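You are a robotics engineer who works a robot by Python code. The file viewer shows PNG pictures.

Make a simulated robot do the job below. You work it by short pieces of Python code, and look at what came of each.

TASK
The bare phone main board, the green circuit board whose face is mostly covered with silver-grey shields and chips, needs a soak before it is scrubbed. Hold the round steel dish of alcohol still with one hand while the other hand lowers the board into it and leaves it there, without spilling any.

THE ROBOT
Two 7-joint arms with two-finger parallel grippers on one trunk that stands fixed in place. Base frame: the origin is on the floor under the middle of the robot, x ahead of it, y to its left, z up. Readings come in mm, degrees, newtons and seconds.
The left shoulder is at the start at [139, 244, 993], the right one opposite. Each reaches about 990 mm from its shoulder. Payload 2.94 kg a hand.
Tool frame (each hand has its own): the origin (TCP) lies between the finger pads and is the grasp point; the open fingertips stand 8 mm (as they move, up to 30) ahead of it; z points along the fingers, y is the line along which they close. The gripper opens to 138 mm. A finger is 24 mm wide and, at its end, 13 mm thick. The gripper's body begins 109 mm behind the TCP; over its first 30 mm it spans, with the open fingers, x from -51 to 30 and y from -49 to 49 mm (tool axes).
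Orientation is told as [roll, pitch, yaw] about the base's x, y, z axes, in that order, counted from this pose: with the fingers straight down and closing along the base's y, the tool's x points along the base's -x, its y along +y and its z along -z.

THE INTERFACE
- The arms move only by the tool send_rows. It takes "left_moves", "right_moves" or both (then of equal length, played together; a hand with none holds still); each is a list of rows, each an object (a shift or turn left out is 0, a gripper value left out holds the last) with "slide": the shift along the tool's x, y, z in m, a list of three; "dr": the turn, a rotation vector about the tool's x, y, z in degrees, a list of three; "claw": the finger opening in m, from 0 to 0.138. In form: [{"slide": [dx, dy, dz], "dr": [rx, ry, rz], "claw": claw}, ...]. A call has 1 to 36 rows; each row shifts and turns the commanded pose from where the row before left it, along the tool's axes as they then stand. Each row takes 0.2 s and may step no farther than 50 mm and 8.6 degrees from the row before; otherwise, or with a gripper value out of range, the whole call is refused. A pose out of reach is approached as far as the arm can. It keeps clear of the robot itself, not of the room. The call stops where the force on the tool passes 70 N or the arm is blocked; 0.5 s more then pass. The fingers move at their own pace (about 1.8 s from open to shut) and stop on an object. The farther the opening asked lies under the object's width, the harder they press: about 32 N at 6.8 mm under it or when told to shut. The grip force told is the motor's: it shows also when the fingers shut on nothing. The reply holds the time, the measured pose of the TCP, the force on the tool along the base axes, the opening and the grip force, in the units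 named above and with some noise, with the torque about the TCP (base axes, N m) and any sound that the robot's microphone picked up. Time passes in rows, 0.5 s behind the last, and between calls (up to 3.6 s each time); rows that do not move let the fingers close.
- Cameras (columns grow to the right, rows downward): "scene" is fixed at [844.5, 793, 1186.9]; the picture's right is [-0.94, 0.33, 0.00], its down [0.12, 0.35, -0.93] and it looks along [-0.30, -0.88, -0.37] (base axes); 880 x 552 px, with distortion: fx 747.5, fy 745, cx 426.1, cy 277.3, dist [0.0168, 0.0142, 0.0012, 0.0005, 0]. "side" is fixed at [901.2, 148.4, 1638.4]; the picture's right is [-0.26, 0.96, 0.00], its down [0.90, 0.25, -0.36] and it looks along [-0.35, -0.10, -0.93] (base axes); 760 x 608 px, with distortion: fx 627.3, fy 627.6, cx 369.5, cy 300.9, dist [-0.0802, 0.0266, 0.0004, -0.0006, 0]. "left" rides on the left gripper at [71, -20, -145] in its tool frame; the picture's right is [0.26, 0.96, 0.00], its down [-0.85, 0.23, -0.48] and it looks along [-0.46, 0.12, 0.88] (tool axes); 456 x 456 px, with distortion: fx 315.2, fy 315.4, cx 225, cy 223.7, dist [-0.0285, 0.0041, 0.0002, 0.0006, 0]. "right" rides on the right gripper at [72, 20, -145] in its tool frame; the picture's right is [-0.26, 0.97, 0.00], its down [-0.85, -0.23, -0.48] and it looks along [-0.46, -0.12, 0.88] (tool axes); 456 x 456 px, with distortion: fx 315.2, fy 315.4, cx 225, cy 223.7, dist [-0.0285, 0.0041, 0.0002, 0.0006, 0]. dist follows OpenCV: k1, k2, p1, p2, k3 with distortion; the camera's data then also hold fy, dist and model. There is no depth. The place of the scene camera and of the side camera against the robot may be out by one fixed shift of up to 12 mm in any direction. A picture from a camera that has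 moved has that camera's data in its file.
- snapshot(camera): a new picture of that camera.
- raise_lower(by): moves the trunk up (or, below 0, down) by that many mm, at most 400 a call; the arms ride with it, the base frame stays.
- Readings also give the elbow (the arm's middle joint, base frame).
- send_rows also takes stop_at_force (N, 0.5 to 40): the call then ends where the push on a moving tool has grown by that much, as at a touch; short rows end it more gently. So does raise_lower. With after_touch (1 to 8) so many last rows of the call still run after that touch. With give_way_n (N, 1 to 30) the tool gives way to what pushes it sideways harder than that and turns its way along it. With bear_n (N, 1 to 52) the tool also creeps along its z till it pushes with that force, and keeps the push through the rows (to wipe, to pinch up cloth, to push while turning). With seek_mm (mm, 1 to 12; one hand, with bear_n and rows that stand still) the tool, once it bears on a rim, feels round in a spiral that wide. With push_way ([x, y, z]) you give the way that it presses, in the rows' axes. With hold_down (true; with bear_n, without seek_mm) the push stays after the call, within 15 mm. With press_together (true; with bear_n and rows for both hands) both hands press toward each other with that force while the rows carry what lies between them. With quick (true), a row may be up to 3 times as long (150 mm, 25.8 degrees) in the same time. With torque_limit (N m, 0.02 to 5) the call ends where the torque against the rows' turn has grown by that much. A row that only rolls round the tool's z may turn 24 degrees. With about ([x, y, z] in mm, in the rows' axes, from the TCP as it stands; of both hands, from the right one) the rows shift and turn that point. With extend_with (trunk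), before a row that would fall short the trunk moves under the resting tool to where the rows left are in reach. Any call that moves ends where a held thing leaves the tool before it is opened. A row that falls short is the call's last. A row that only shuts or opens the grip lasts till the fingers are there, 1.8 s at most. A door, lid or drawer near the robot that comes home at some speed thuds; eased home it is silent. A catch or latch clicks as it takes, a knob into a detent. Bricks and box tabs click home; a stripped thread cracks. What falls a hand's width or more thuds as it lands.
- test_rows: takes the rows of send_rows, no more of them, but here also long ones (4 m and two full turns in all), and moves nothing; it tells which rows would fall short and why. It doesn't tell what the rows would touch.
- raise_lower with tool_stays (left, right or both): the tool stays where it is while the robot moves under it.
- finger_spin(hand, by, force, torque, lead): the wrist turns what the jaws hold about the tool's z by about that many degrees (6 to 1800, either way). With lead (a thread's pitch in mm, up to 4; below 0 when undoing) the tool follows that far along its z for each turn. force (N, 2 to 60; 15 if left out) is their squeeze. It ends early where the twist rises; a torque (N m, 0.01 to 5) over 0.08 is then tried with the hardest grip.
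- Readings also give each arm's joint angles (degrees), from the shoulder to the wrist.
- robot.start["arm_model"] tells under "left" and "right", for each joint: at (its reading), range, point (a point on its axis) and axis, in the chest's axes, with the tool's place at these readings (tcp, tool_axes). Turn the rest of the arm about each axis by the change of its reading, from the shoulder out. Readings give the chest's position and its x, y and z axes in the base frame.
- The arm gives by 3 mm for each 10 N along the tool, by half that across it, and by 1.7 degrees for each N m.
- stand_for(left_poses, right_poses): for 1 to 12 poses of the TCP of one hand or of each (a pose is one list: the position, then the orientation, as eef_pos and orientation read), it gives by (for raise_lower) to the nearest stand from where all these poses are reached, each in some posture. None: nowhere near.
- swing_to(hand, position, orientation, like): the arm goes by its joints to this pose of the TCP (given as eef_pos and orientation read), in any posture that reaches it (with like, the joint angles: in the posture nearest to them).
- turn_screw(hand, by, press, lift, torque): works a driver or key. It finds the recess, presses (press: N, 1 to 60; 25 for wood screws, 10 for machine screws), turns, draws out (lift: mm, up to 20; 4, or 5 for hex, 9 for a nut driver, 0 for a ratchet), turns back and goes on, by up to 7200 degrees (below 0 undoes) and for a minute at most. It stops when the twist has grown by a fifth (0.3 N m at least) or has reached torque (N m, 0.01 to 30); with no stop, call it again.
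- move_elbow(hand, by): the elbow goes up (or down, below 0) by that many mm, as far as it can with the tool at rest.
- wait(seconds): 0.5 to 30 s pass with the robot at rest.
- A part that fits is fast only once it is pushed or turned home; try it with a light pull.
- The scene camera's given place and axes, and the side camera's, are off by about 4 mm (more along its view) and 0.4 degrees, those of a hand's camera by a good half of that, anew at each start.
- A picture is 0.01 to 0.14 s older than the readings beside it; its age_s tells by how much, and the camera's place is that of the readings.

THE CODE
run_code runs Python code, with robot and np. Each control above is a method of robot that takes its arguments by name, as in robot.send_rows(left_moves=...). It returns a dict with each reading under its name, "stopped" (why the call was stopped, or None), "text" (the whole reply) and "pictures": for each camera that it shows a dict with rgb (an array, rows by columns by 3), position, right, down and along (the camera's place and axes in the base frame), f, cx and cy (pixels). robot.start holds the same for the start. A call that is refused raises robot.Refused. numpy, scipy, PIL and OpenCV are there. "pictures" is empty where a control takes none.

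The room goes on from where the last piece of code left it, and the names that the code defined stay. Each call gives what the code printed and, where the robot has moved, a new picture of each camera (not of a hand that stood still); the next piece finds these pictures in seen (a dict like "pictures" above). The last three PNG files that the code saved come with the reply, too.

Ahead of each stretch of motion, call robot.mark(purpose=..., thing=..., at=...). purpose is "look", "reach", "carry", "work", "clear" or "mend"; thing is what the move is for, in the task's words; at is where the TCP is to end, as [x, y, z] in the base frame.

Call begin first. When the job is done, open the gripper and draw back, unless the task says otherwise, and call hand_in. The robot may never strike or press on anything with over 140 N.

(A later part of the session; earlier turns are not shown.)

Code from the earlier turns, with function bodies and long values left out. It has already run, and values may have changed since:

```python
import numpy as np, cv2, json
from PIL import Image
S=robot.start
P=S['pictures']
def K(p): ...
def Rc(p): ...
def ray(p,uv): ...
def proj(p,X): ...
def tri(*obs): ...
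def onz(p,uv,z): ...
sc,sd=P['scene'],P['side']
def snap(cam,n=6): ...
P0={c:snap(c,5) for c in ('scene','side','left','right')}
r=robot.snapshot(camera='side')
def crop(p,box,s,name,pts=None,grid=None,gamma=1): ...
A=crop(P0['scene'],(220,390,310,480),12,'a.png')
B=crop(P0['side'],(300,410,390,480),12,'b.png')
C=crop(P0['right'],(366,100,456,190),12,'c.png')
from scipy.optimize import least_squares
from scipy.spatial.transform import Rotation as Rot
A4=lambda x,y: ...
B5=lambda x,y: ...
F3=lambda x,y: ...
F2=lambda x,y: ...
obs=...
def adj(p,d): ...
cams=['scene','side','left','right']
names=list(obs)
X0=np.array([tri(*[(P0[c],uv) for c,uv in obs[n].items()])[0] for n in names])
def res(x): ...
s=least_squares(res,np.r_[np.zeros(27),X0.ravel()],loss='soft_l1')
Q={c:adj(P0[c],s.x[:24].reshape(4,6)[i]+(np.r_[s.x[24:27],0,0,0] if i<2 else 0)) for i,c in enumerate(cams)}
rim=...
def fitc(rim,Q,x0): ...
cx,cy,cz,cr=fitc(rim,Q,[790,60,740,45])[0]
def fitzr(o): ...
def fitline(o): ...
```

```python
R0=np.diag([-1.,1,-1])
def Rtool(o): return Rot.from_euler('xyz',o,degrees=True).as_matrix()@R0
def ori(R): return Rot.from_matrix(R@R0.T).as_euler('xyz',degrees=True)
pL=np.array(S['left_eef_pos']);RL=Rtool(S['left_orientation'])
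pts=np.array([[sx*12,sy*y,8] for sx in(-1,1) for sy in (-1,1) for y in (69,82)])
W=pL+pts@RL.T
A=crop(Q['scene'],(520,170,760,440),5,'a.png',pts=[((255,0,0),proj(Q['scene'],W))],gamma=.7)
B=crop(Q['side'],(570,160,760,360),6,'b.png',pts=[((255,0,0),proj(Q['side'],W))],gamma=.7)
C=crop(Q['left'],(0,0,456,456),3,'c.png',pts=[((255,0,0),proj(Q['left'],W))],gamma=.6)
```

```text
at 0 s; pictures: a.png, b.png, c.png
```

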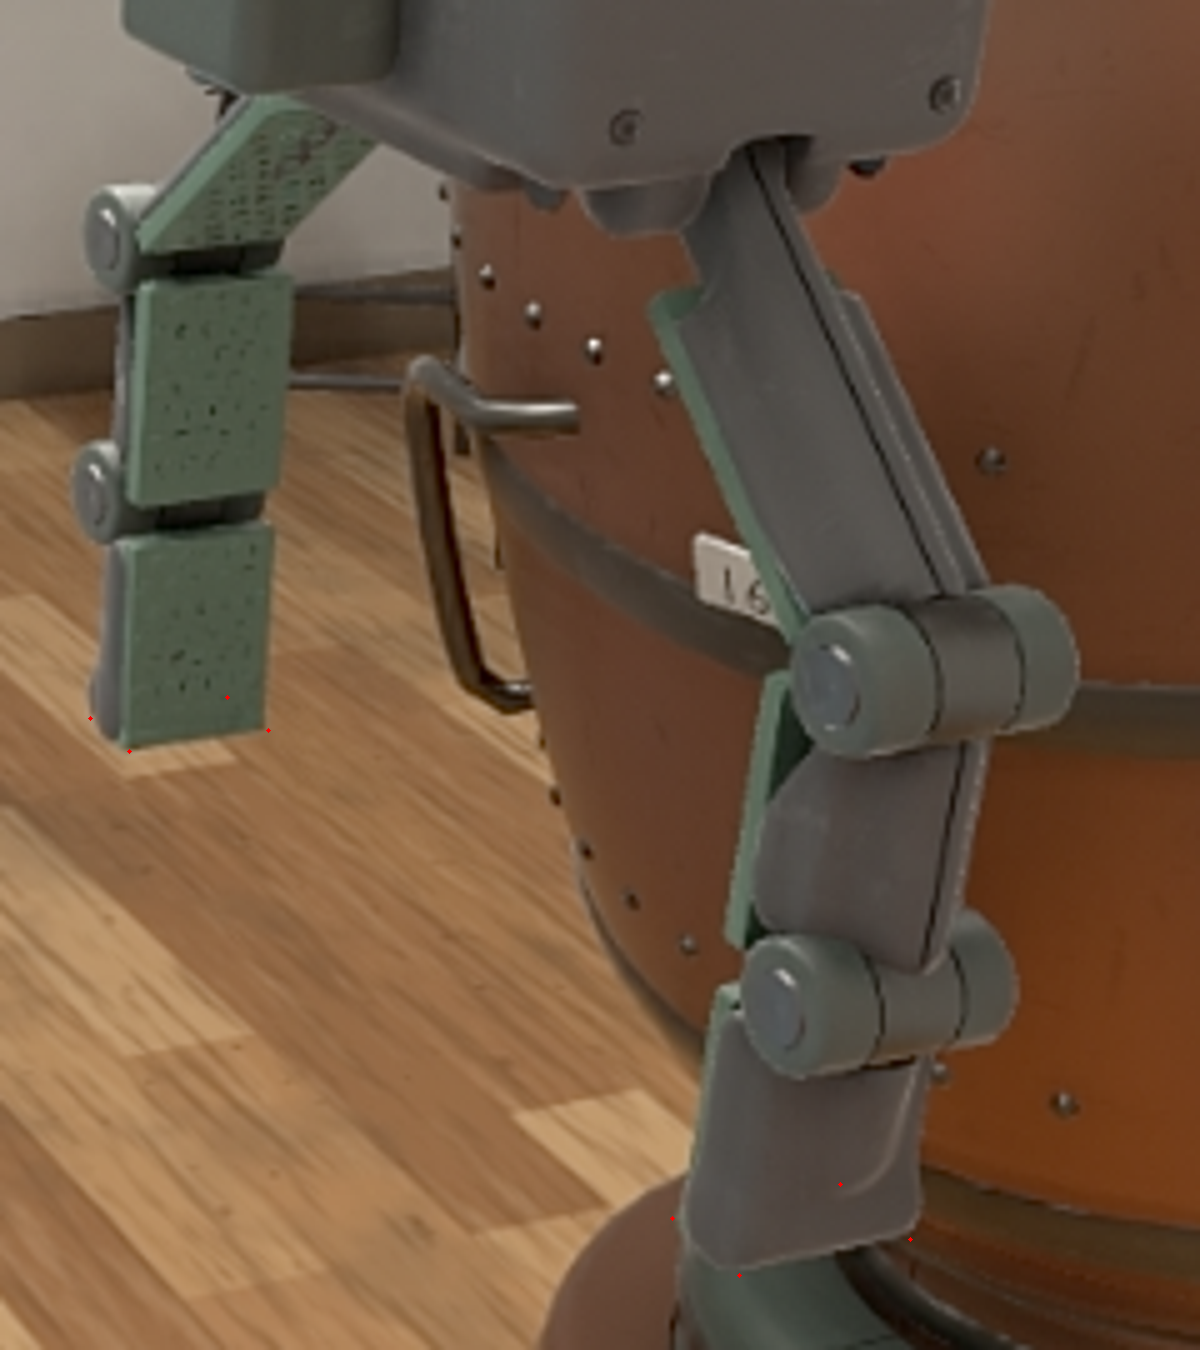

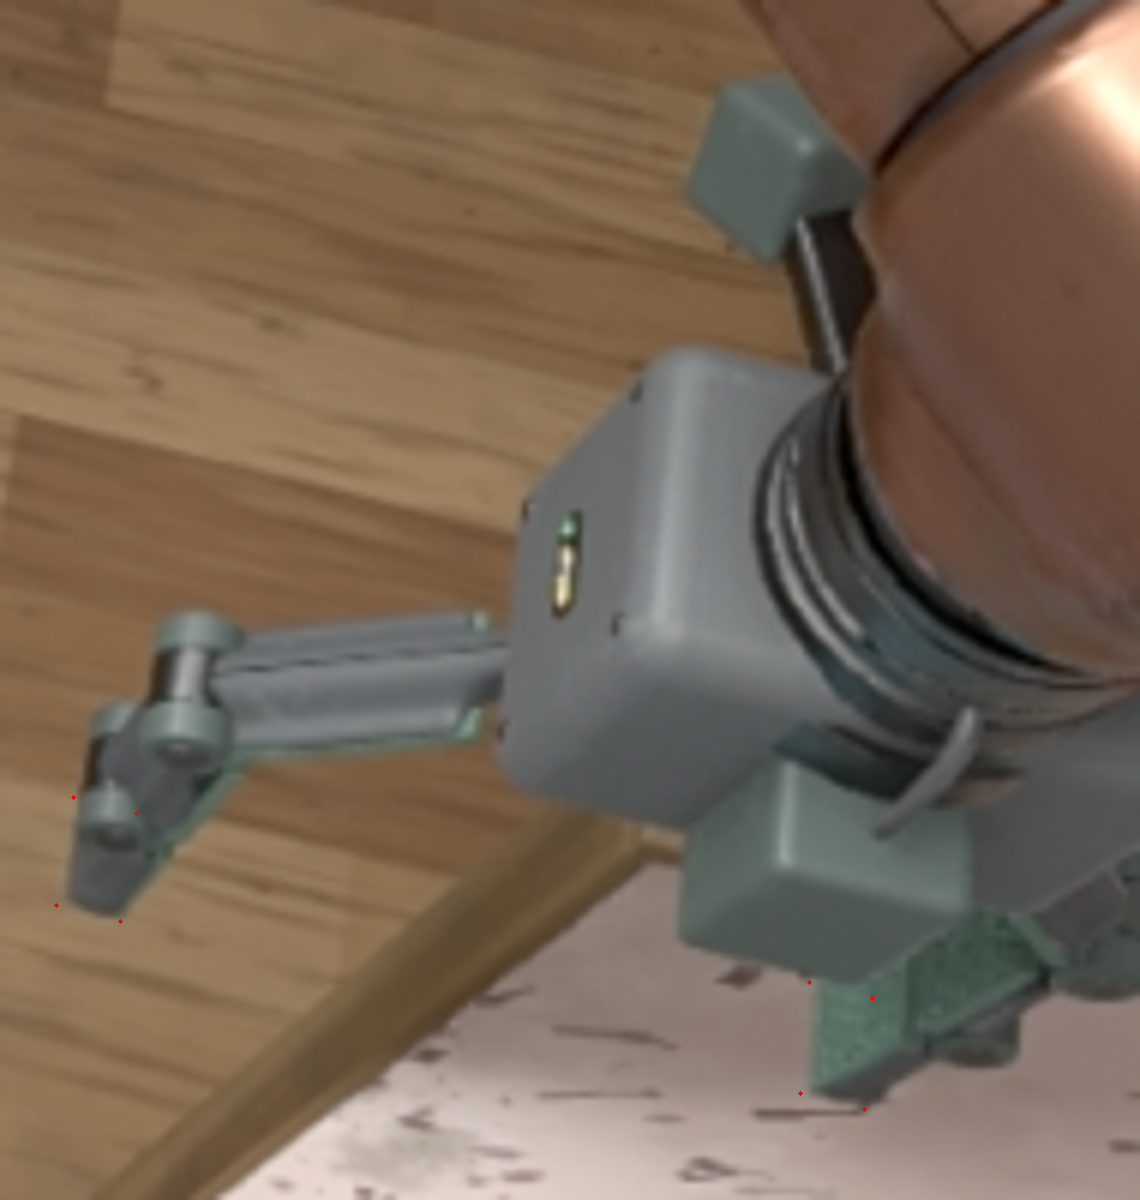

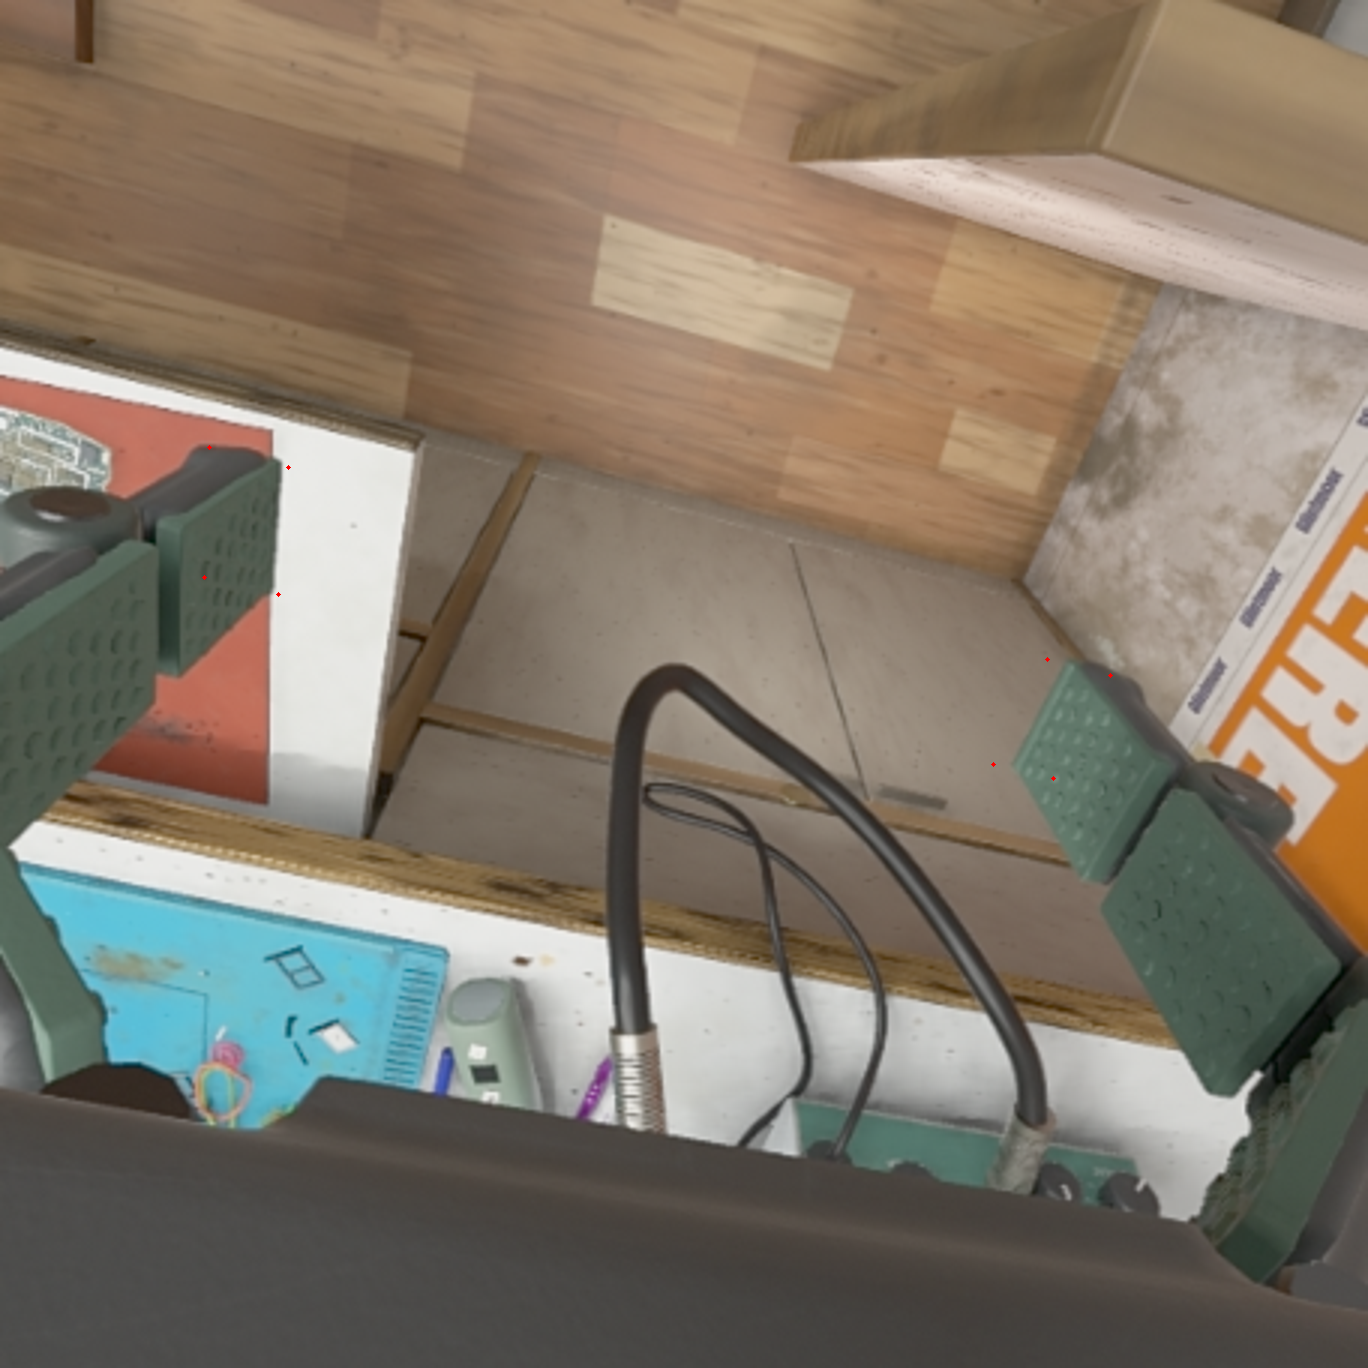

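```python
T=lambda X:(np.array(X)-pL)@RL
def tt(*o):
    X,e=tri(*o); return T(X).round(1),e
sc,sd,lf,rt=Q['scene'],Q['side'],Q['left'],Q['right']
print('-y distal knuckle -x end',tt((sc,A(92,492)),(sd,B(112,833))))
print('-y mid knuckle -x end',tt((sc,A(103,238)),(sd,B(180,752))))
def onplane(p,uv,n,c):  # tool-plane n.X=c
    o,d=ray(p,uv); o=T(o); d=d@RL; n=np.array(n,float); return (o+d*(c-n@o)/(n@d)).round(1)
print('pad corners -y finger',[onplane(sc,A(*q),[0,1,0],-70) for q in [(128,748),(265,728),(135,545),(272,527),(140,505),(278,487),(150,290),(292,278)]])
print('pad tri', tt((sc,A(265,728)),(lf,C(280,461))),tt((sc,A(128,748)),(lf,C(272,590))),tt((sc,A(272,527)),(lf,C(182,517))),tt((sc,A(135,545)),(lf,C(178,675))),tt((sc,A(278,487)),(lf,C(157,545))),tt((sc,A(140,505)),(lf,C(155,703))))
for y in (79,81):
    print('+y finger',y,[onplane(sc,A(*q),[0,1,0],y) for q in [(777,1010),(828,682),(790,935),(800,1078),(1015,985),(1078,665),(850,607),(860,757)]])
    print('knuckle +x end',onplane(lf,C(70,503),[0,1,0],-y),onplane(lf,C(1232,787),[0,1,0],y))
print('prox pad',tt((sc,A(280,105)),(sd,B(478,735))))
print('body',[onplane(sc,A(*q),[0,1,0],35) for q in [(560,185),(960,135),(640,235),(760,150)]])
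def ortho(p,z,x0,x1,y0,y1,s,name=None,gamma=1):
    # picture: up = +x, left = +y
    xs=x1-(np.arange(int((x1-x0)*s))+.5)/s; ys=y1-(np.arange(int((y1-y0)*s))+.5)/s
    X,Y=np.meshgrid(xs,ys,indexing='ij')
    uv=proj(p,np.c_[X.ravel(),Y.ravel(),np.full(X.size,z)]).reshape(*X.shape,2).astype(np.float32)
    im=cv2.remap(np.asarray(p['rgb'],np.float32),uv[...,0],uv[...,1],cv2.INTER_CUBIC).clip(0,255)
    im=(255*(im/255)**gamma).astype(np.uint8)
    if name:
        g=im.copy()
        for x in range(int(np.ceil(x0/10))*10,int(x1),10):
            r=int((x1-x)*s); cv2.line(g,(0,r),(12,r),(255,255,0),1); cv2.putText(g,str(x),(14,r+4),0,.4,(255,255,0),1)
        for y in range(int(np.ceil(y0/10))*10,int(y1),10):
            c=int((y1-y)*s); cv2.line(g,(c,0),(c,12),(255,255,0),1); cv2.putText(g,str(y),(c-12,24),0,.4,(255,255,0),1)
        Image.fromarray(g).save(name)
    return im,xs,ys
for c,n in (('side','a.png'),('scene','b.png')):
    im,xs,ys=ortho(Q[c],707,640,715,95,200,10,n)
    f=im.astype(float); m=((f[...,0]-f[...,1])/(f[...,0]+1)<0.3).astype(np.uint8)
    m[xs<646]=0
    cs,_=cv2.findContours(m,cv2.RETR_EXTERNAL,cv2.CHAIN_APPROX_NONE); k=max(cs,key=cv2.contourArea)[:,0]
    w=np.c_[xs[k[:,1]],ys[k[:,0]]].astype(np.float32)
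    print(c,cv2.minAreaRect(w),cv2.minEnclosingCircle(w))
```

```text
-y distal knuckle -x end (array([-12.5, -83.5, -29.7]), [0.9, 0.9])
-y mid knuckle -x end (array([-13. , -84.3, -70. ]), [1.0, 1.0])
pad corners -y finger [array([-11.6, -70. ,   7.9]), array([ 12., -70.,   8.]), array([-12.9, -70. , -25.8]), array([ 10.2, -70. , -25.7]), array([-12.6, -70. , -32.1]), array([ 10.6, -70. , -32.2]), array([-13.4, -70. , -65.9]), array([  9.9, -70. , -65.3])]
pad tri (array([ 12.4, -70.6,   8.4]), [0.1, 0.1]) (array([-11.5, -70.1,   8.1]), [0.1, 0.1]) (array([ 12.8, -72.9, -23.7]), [0.9, 0.9]) (array([-11.6, -72. , -24.6]), [0.3, 0.3]) (array([ 12.1, -72.1, -31.1]), [0.2, 0.2]) (array([-11.8, -71.6, -31.6]), [0.2, 0.2])
+y finger 79 [array([ -9.5,  79. , -25.2]), array([ -9.1,  79. , -66.3]), array([ -9.2,  79. , -34.8]), array([ -4.9,  79. , -15.4]), array([ 23.8,  79. , -22.6]), array([ 24.9,  79. , -63.6]), array([ -7.7,  79. , -75.1]), array([ -3.3,  79. , -56.3])]
knuckle +x end [ 18.7 -79.  -38.1] [ 17.3  79.  -36.1]
+y finger 81 [array([-11.2,  81. , -26.5]), array([-10.8,  81. , -67.4]), array([-10.9,  81. , -36.1]), array([ -6.6,  81. , -16.8]), array([ 21.9,  81. , -24. ]), array([ 23. ,  81. , -64.7]), array([ -9.4,  81. , -76.2]), array([ -5. ,  81. , -57.4])]
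knuckle +x end [ 16.9 -81.  -34.6] [ 16.1  81.  -33.9]
prox pad (array([ -10.9,  -42.4, -100.7]), [0.3, 0.3])
body [array([ -19.9,   35. , -112. ]), array([  35.3,   35. , -113.1]), array([  -8.2,   35. , -104.8]), array([   7. ,   35. , -113.8])]
side ((673.1834106445312, 145.98550415039062), (71.80103302001953, 47.026248931884766), 85.41744232177734) ((675.050048828125, 145.25), 40.126155853271484)
scene ((673.5675659179688, 145.76637268066406), (72.77031707763672, 46.37359619140625), 85.19508361816406) ((675.2000122070312, 144.8000030517578), 40.05961227416992)
at 0 s; pictures: a.png, b.png
```

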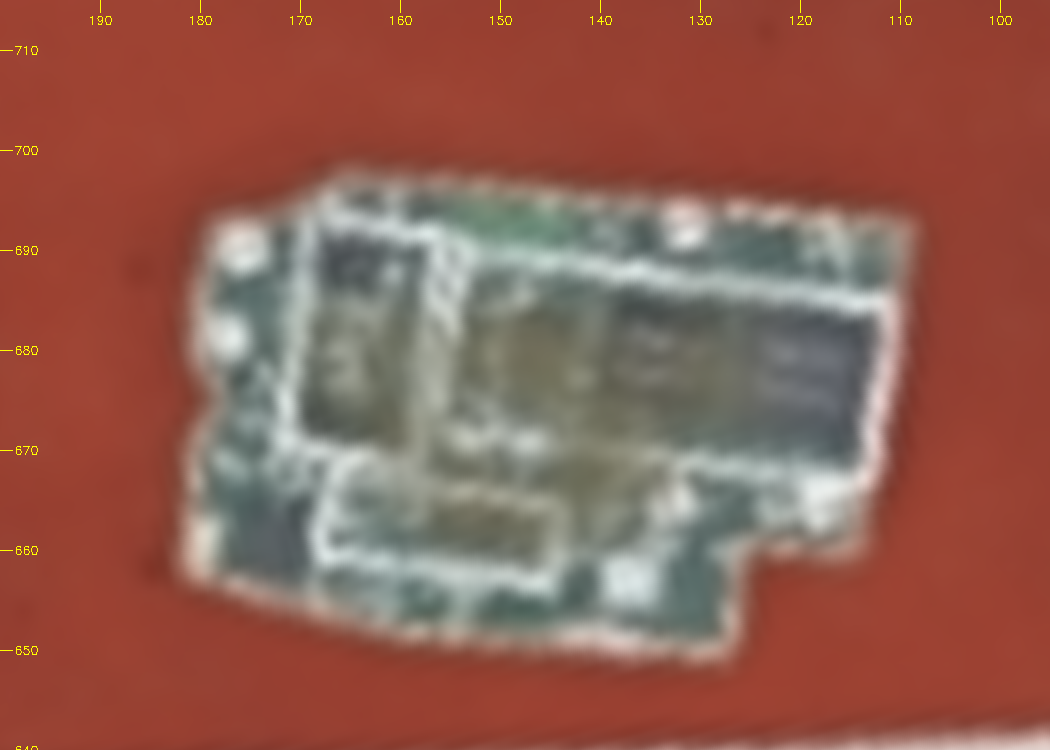

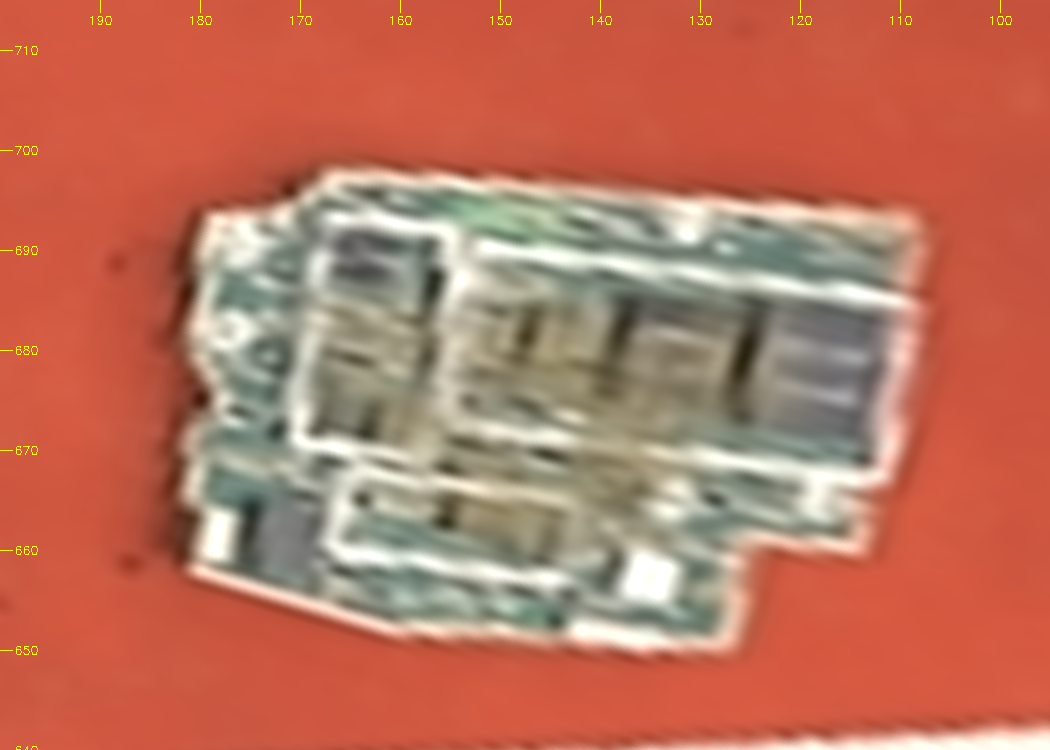

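```python
print('hose apex',tri((sd,(592,457)),(lf,F3(675,672))))
print('hose ferrule',tri((sd,(633,493)),(lf,F3(633,1035))))
print('cord apex',tri((sd,(586,516)),(lf,F3(647,795))))
print('partition foot',tri((sd,(540,411)),(lf,F3(792,161))))
for z in (700,800,850,900): print('partition top corner if z',z,onz(lf,F3(1103,152),z))
print('red cable',tri((sd,(224,355)),(sc,F2(580,702))),tri((sd,(206,432)),(sc,F2(385,594)),(rt,F3(1075,690))))
print('mat far corner',onz(lf,F3(267,803),704))
def smooth(t): return t*t*(3-2*t)
def rows_from(p0,Ra,poses):
    rows=[];p=np.array(p0,float);R=Ra
    for q,Rq,c in poses:
        d={'slide':(R.T@(np.array(q)-p)/1000).tolist(),'dr':Rot.from_matrix(R.T@Rq).as_rotvec(degrees=True).tolist()}
        if c is not None: d['claw']=float(c)/1000
        rows.append(d);p=np.array(q,float);R=Rq
    return rows
def bez(ctrl,t):
    c=[np.array(x,float) for x in ctrl]
    while len(c)>1: c=[a*(1-t)+b*t for a,b in zip(c[:-1],c[1:])]
    return c[0]
def path(p0,Ra,ctrl,Rb,n,claw=None,rspan=(0,1),ease=smooth):
    rv=Rot.from_matrix(Ra.T@Rb).as_rotvec(); out=[]
    for i in range(1,n+1):
        t=i/n; tr=ease(np.clip((t-rspan[0])/(rspan[1]-rspan[0]),0,1))
        out.append((bez([p0]+list(ctrl),ease(t)),Ra@Rot.from_rotvec(rv*tr).as_matrix(),claw))
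    return out
def mx(rows): return round(max(np.linalg.norm(r['slide']) for r in rows)*1000,1),round(max(np.linalg.norm(r['dr']) for r in rows),1)
def pose(r,h): return np.array(r[h+'_eef_pos'],float),Rtool(r[h+'_orientation'])
print(Rtool([0,-60,10]))
pl,Rl=pose(S,'left');pr,Rr=pose(S,'right')
Lp=path(pl,Rl,[[650,190,930],[673.5,145,810]],Rtool([0,0,-94.6]),20,claw=64)
Rp=path(pr,Rr,[[650,-90,980],[630,-20,840]],Rtool([0,-60,10]),20,claw=116)
Lr,Rr_=rows_from(pl,Rl,Lp),rows_from(pr,Rr,Rp)
print(mx(Lr),mx(Rr_))
t=robot.test_rows(left_moves=Lr,right_moves=Rr_); print(t)
print(robot.stand_for(left_poses=[[673.5,145,733,0,0,-94.6],[780,79,736,0,-6,0],[755,79,770,0,0,0]],right_poses=[[778,77,730,0,-60,10],[630,-20,840,0,-60,10]]))
```

```text
hose apex (array([695.4, 435.7, 710. ]), [3.2, 3.2])
hose ferrule (array([758.3, 439.7, 867.7]), [0.7, 0.7])
cord apex (array([778.3, 443.8, 694.4]), [2.3, 2.3])
partition foot (array([458.4, 500. ,  -8. ]), [0.2, 0.2])
partition top corner if z 700 [446.75 536.72 700.  ]
partition top corner if z 800 [458.49 498.39 800.  ]
partition top corner if z 850 [464.36 479.22 850.  ]
partition top corner if z 900 [470.23 460.05 900.  ]
red cable (array([ 696.9, -142.4,  706. ]), [9.1, 9.1]) (array([823. , -95.7, 823.2]), [5.5, 2.8, 3.7])
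mat far corner [829.1  256.46 704.  ]
[[-0.49 -0.17  0.85]
 [-0.09  0.98  0.15]
 [-0.87 -0.   -0.5 ]]
(np.float64(25.3), np.float64(7.1)) (np.float64(23.1), np.float64(4.5))
{'stopped': None, 'text': 'every row is in reach', 'every row is in reach': '', 'pictures': {}}
{'stopped': None, 'text': 'by: 0.0', 'by': 0.0, 'pictures': {}}
at 0 s; pictures: scene, side
```

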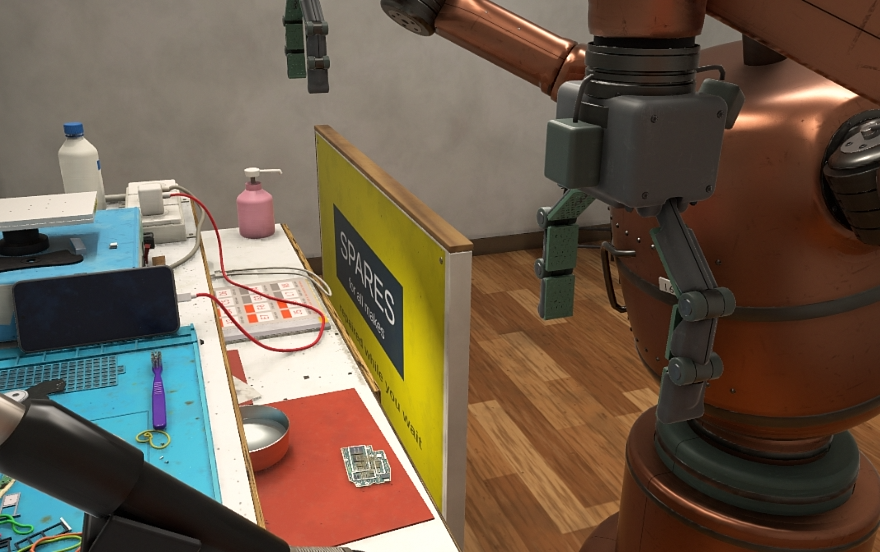

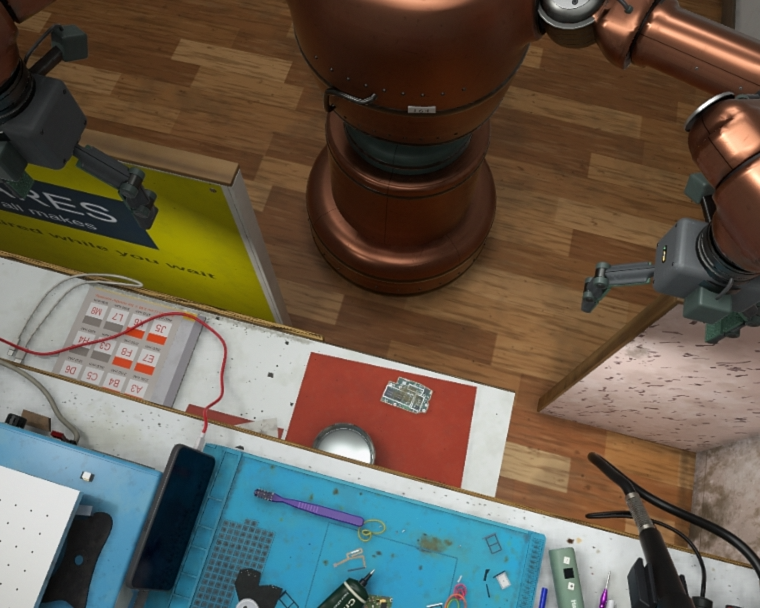

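```python
AM=S['arm_model']
def fk(h,q,r=S):
    m=AM[h]; Cp=np.array(r['chest position']); Ca=np.array(r['chest axes']).T
    R=np.eye(3);t=np.zeros(3);pts=[]
    for i in range(7):
        p=np.array(m['point'][i]);a=np.array(m['axis'][i]);a=a/np.linalg.norm(a)
        pts.append(R@p+t)
        Ri=Rot.from_rotvec(a*np.radians(q[i]-m['at'][i])).as_matrix()
        t=t+R@(p-Ri@p);R=R@Ri
    tcp=R@np.array(m['tcp'])+t; Rt=R@np.array(m['tool_axes']).T
    return Cp+Ca@tcp,Ca@Rt,np.array([Cp+Ca@p for p in pts])
def ik(h,q0,p,R,r=S):
    rg=np.array(AM[h]['range'])
    q0=np.clip(q0,rg[:,0]+.01,rg[:,1]-.01)
    def rr(q):
        a,b,_=fk(h,q,r); return np.r_[a-p,5*Rot.from_matrix(b.T@R).as_rotvec(degrees=True),.05*(q-q0)]
    return least_squares(rr,q0,bounds=(rg[:,0],rg[:,1])).x
print(fk('left',S['left_joint angles']))
Rp=path(pr,Rr,[[680,-100,980],[665,-15,835]],Rtool([0,-60,10]),20,claw=116)
for h,pp in (('left',Lp+[(np.array([673.5,145,733]),Rtool([0,0,-94.6]),0)]*2+[(np.array([730,110,800]),Rtool([0,0,-45]),0)]*2+[(np.array([780,79,736]),Rtool([0,-6,0]),0)]*2),('right',Rp+[(np.array([778,77,730]),Rtool([0,-60,10]),0)]*2)):
    q=np.array(S[h+'_joint angles'])
    for p,R,c in pp[1::2]:
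        q=ik(h,q,p,R);a,b,pts=fk(h,q); print(h,p.round(),q.round(),'elbow',pts[3].round(),'wrist',pts[5].round())
```

```text
(array([565.04, 403.36, 953.47]), array([[-1., -0.,  0.],
       [-0.,  1., -0.],
       [-0., -0., -1.]]), array([[ 113.64,  175.  ,  982.94],
       [ 138.28,  244.  ,  992.68],
       [ 177.96,  348.3 , 1006.06],
       [ 295.21,  579.98, 1053.46],
       [ 379.03,  525.43, 1110.35],
       [ 565.  ,  403.43, 1210.46],
       [ 565.04,  403.42, 1155.51]]))
left [570. 390. 952.] [  78.   87.  -28.  113.  110. -115.   49.] elbow [ 305.  575. 1053.] wrist [ 570.  390. 1209.]
left [582. 360. 947.] [  82.   83.  -31.  113.  109. -115.   46.] elbow [ 330.  562. 1049.] wrist [ 582.  360. 1204.]
left [599. 318. 938.] [  85.   77.  -35.  113.  107. -115.   40.] elbow [ 364.  541. 1041.] wrist [ 599.  318. 1195.]
left [617. 273. 925.] [  88.   70.  -37.  112.  104. -115.   32.] elbow [ 399.  513. 1029.] wrist [ 617.  273. 1182.]
left [635. 232. 906.] [  88.   64.  -40.  110.  100. -114.   21.] elbow [ 427.  484. 1014.] wrist [ 635.  232. 1163.]
left [649. 197. 882.] [  89.   59.  -42.  108.   96. -113.    8.] elbow [ 447.  459. 1000.] wrist [ 649.  197. 1139.]
left [660. 172. 857.] [  88.   55.  -45.  106.   93. -112.   -4.] elbow [459. 440. 986.] wrist [ 660.  172. 1114.]
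left [668. 156. 834.] [  87.   52.  -46.  105.   90. -110.  -15.] elbow [466. 429. 974.] wrist [ 668.  156. 1091.]
left [672. 148. 817.] [  86.   51.  -48.  104.   88. -108.  -22.] elbow [468. 423. 965.] wrist [ 672.  148. 1074.]
left [674. 145. 810.] [  86.   50.  -48.  104.   88. -108.  -25.] elbow [469. 421. 962.] wrist [ 673.  145. 1067.]
left [674. 145. 733.] [  80.   49.  -52.  105.   81. -102.  -26.] elbow [460. 425. 923.] wrist [673. 145. 990.]
left [730 110 800] [  89.   41.  -50.   89.   81. -108.   18.] elbow [494. 361. 956.] wrist [ 730.  110. 1057.]
left [780  79 736] [  86.   33.  -51.   80.   68. -100.   58.] elbow [499. 319. 914.] wrist [753.  79. 992.]
right [ 644. -230. 1053.] [ 119.   68.  -61.   95.  114. -113.   61.] elbow [ 407. -460. 1154.] wrist [ 636. -232. 1310.]
right [ 649. -210. 1040.] [ 117.   68.  -60.  100.  111. -108.   63.] elbow [ 408. -462. 1149.] wrist [ 621. -213. 1296.]
right [ 656. -181. 1021.] [ 115.   68.  -60.  108.  105. -102.   67.] elbow [ 411. -464. 1140.] wrist [ 598. -187. 1271.]
right [ 662. -147.  994.] [113.  68. -61. 116.  96. -95.  72.] elbow [ 416. -465. 1127.] wrist [ 570. -158. 1234.]
right [ 667. -113.  963.] [109.  66. -63. 125.  83. -89.  80.] elbow [ 427. -462. 1106.] wrist [ 539. -130. 1185.]
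right [669. -81. 929.] [104.  63. -67. 131.  66. -87.  87.] elbow [ 442. -453. 1078.] wrist [ 509. -104. 1129.]
right [669. -54. 894.] [100.  59. -73. 135.  48. -87.  94.] elbow [ 458. -439. 1043.] wrist [ 483.  -83. 1069.]
right [668. -33. 864.] [ 96.  54. -79. 136.  32. -88.  98.] elbow [ 469. -423. 1008.] wrist [ 463.  -67. 1016.]
right [666. -20. 843.] [ 93.  51. -83. 135.  21. -89. 100.] elbow [ 475. -412.  983.] wrist [450. -57. 978.]
right [665. -15. 835.] [ 92.  50. -85. 135.  17. -90. 101.] elbow [ 477. -407.  974.] wrist [446. -54. 963.]
right [778  77 730] [ 90.  32. -90. 101.  12. -73. 101.] elbow [ 501. -307.  916.] wrist [559.  38. 858.]
at 0 s; pictures: none, as the robot has not moved
```

```python
Rp=path(pr,Rr,[[680,-100,970],[662,-30,815]],Rtool([0,-60,10]),17,claw=116)
rows=rows_from(pr,Rr,Rp); print(mx(rows),robot.test_rows(right_moves=rows)['text'])
robot.mark(purpose='reach',thing='round steel dish of alcohol',at=[662,-30,815])
r=robot.send_rows(right_moves=rows); print(r['text'])
cmdR=(Rp[-1][0],Rp[-1][1])
P1r=snap('right',6)
C=crop(P1r,(220,30,400,190),7,'c.png',gamma=.8)
```

```text
(np.float64(28.2), np.float64(5.3)) every row is in reach
time: 3.9
left_eef_pos: [565.4, 401.9, 952.5]
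left_orientation: [0.0, 0.0, 0.0]
left_contact_force: [-0.9, -0.3, 0.7]
left_wrist_torque: [0.0, -0.01, 0.02]
left_opening: 138.0
left_gripper_force: 0.1
left_joint angles: [76.2, 88.6, -25.9, 113.2, 110.1, -115.1, 50.5]
left_elbow: [295.2, 579.6, 1055.0]
right_eef_pos: [660.7, -32.0, 814.2]
right_orientation: [0.1, -59.9, 9.9]
right_contact_force: [0.0, 0.1, -0.4]
right_wrist_torque: [0.03, 0.0, 0.04]
right_opening: 115.9
right_gripper_force: 0.1
right_joint angles: [90.9, 52.5, -88.3, 135.8, 13.8, -87.6, 103.1]
right_elbow: [465.0, -419.5, 970.4]
right joints allow a turn about the tool's z of: [160.0, -320.0]
trunk travel left (down, up): [-159.0, 575.0]
chest position: [94.8, 0.4, 988.0]
chest axes: [[0.9646, -0.0001, -0.2636], [0.0, 1.0, -0.0003], [0.2636, 0.0003, 0.9646]]
at 4 s; pictures: scene, right, side, c.png
```

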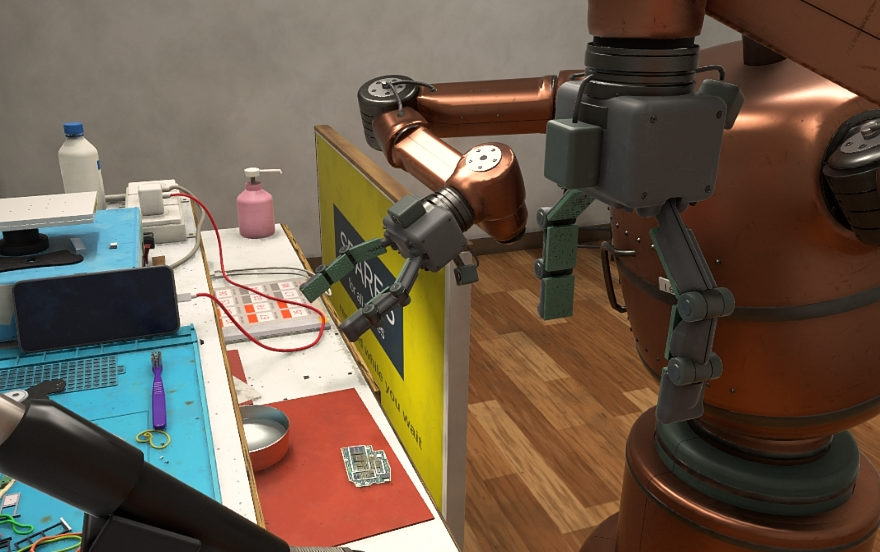

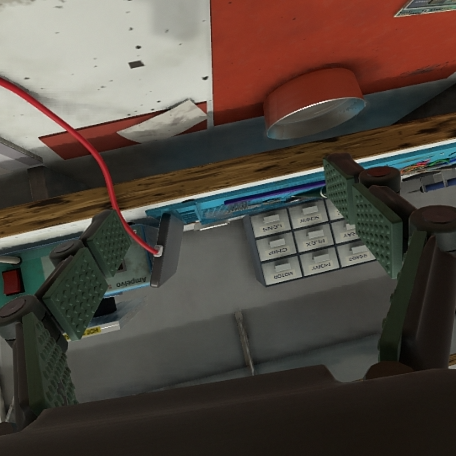

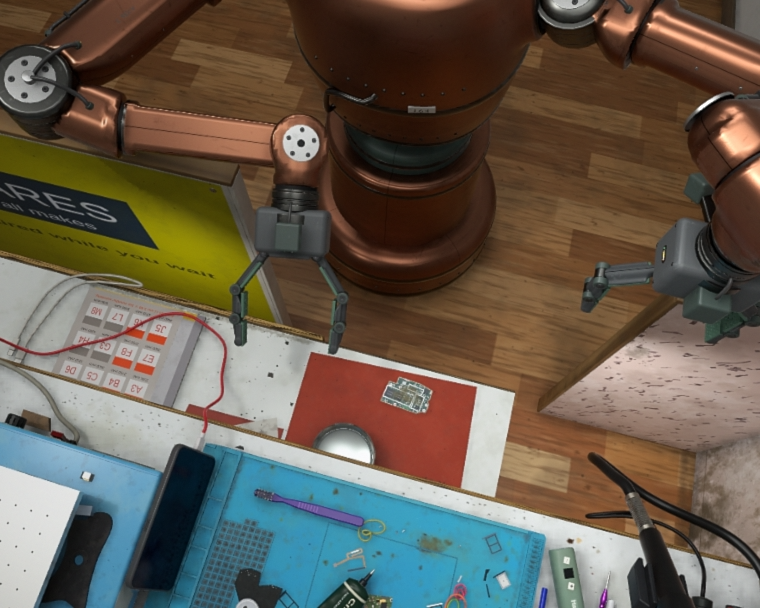

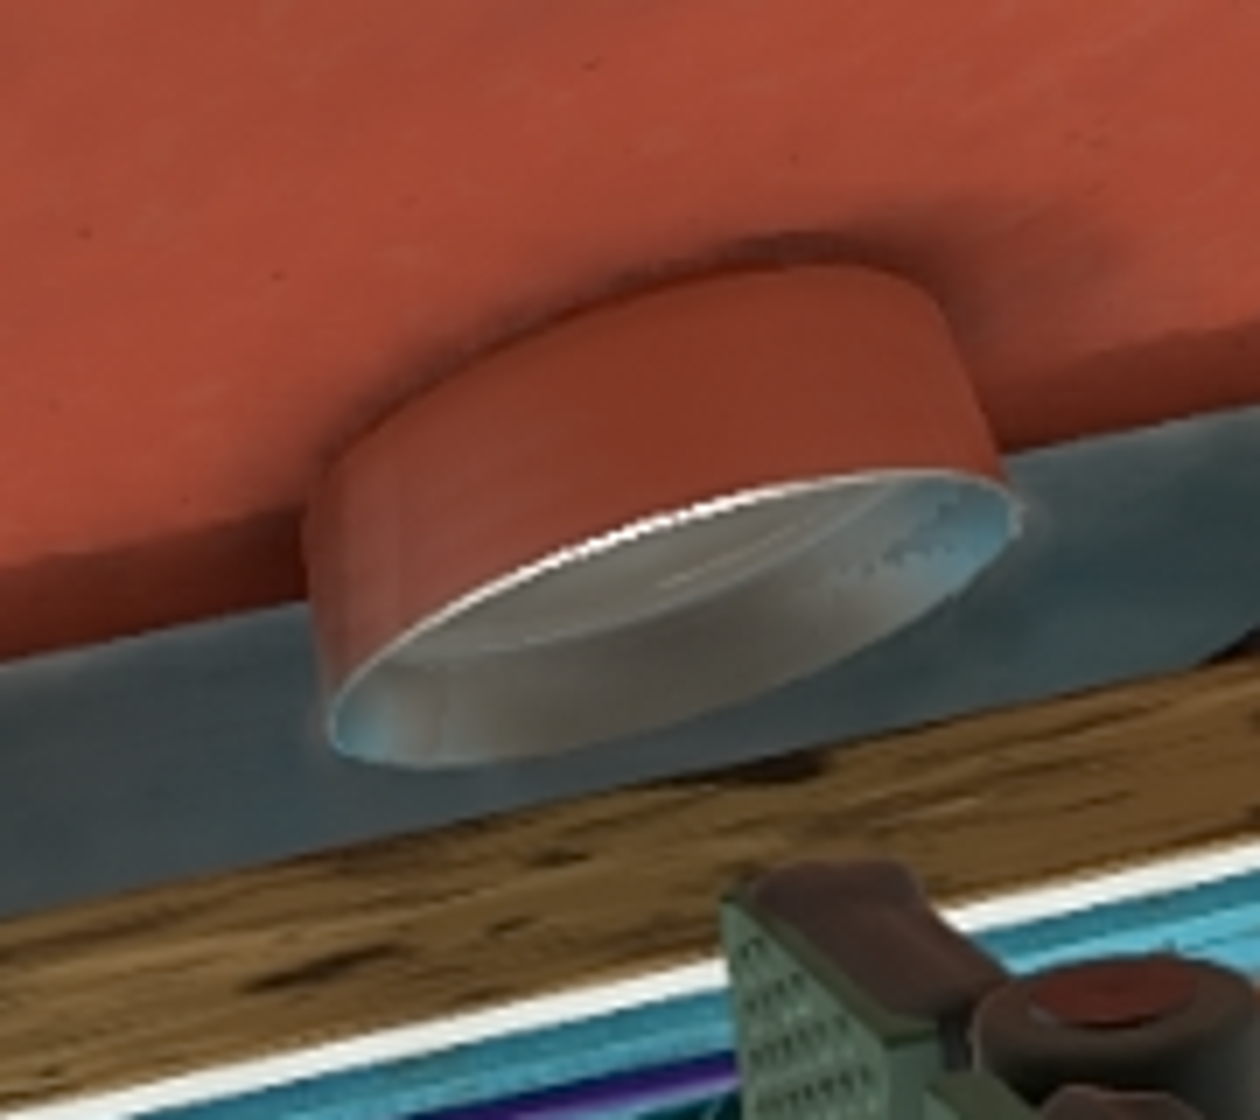

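```python
C1=C
D1=crop(P1r,(100,0,260,140),7,'a.png',gamma=.8)
E1=crop(P1r,(376,0,456,40),14,'b.png',gamma=.8)
G1=crop(P1r,(0,100,456,330),3,'c.png',gamma=.7)
P1sc=snap('scene',4);P1sd=snap('side',4)
print(P1r['position'],seen['right']['position'])
```

```text
[501.1 -41.3 824.3] [501.1 -41.3 824.3]
at 4 s; pictures: a.png, b.png, c.png
```

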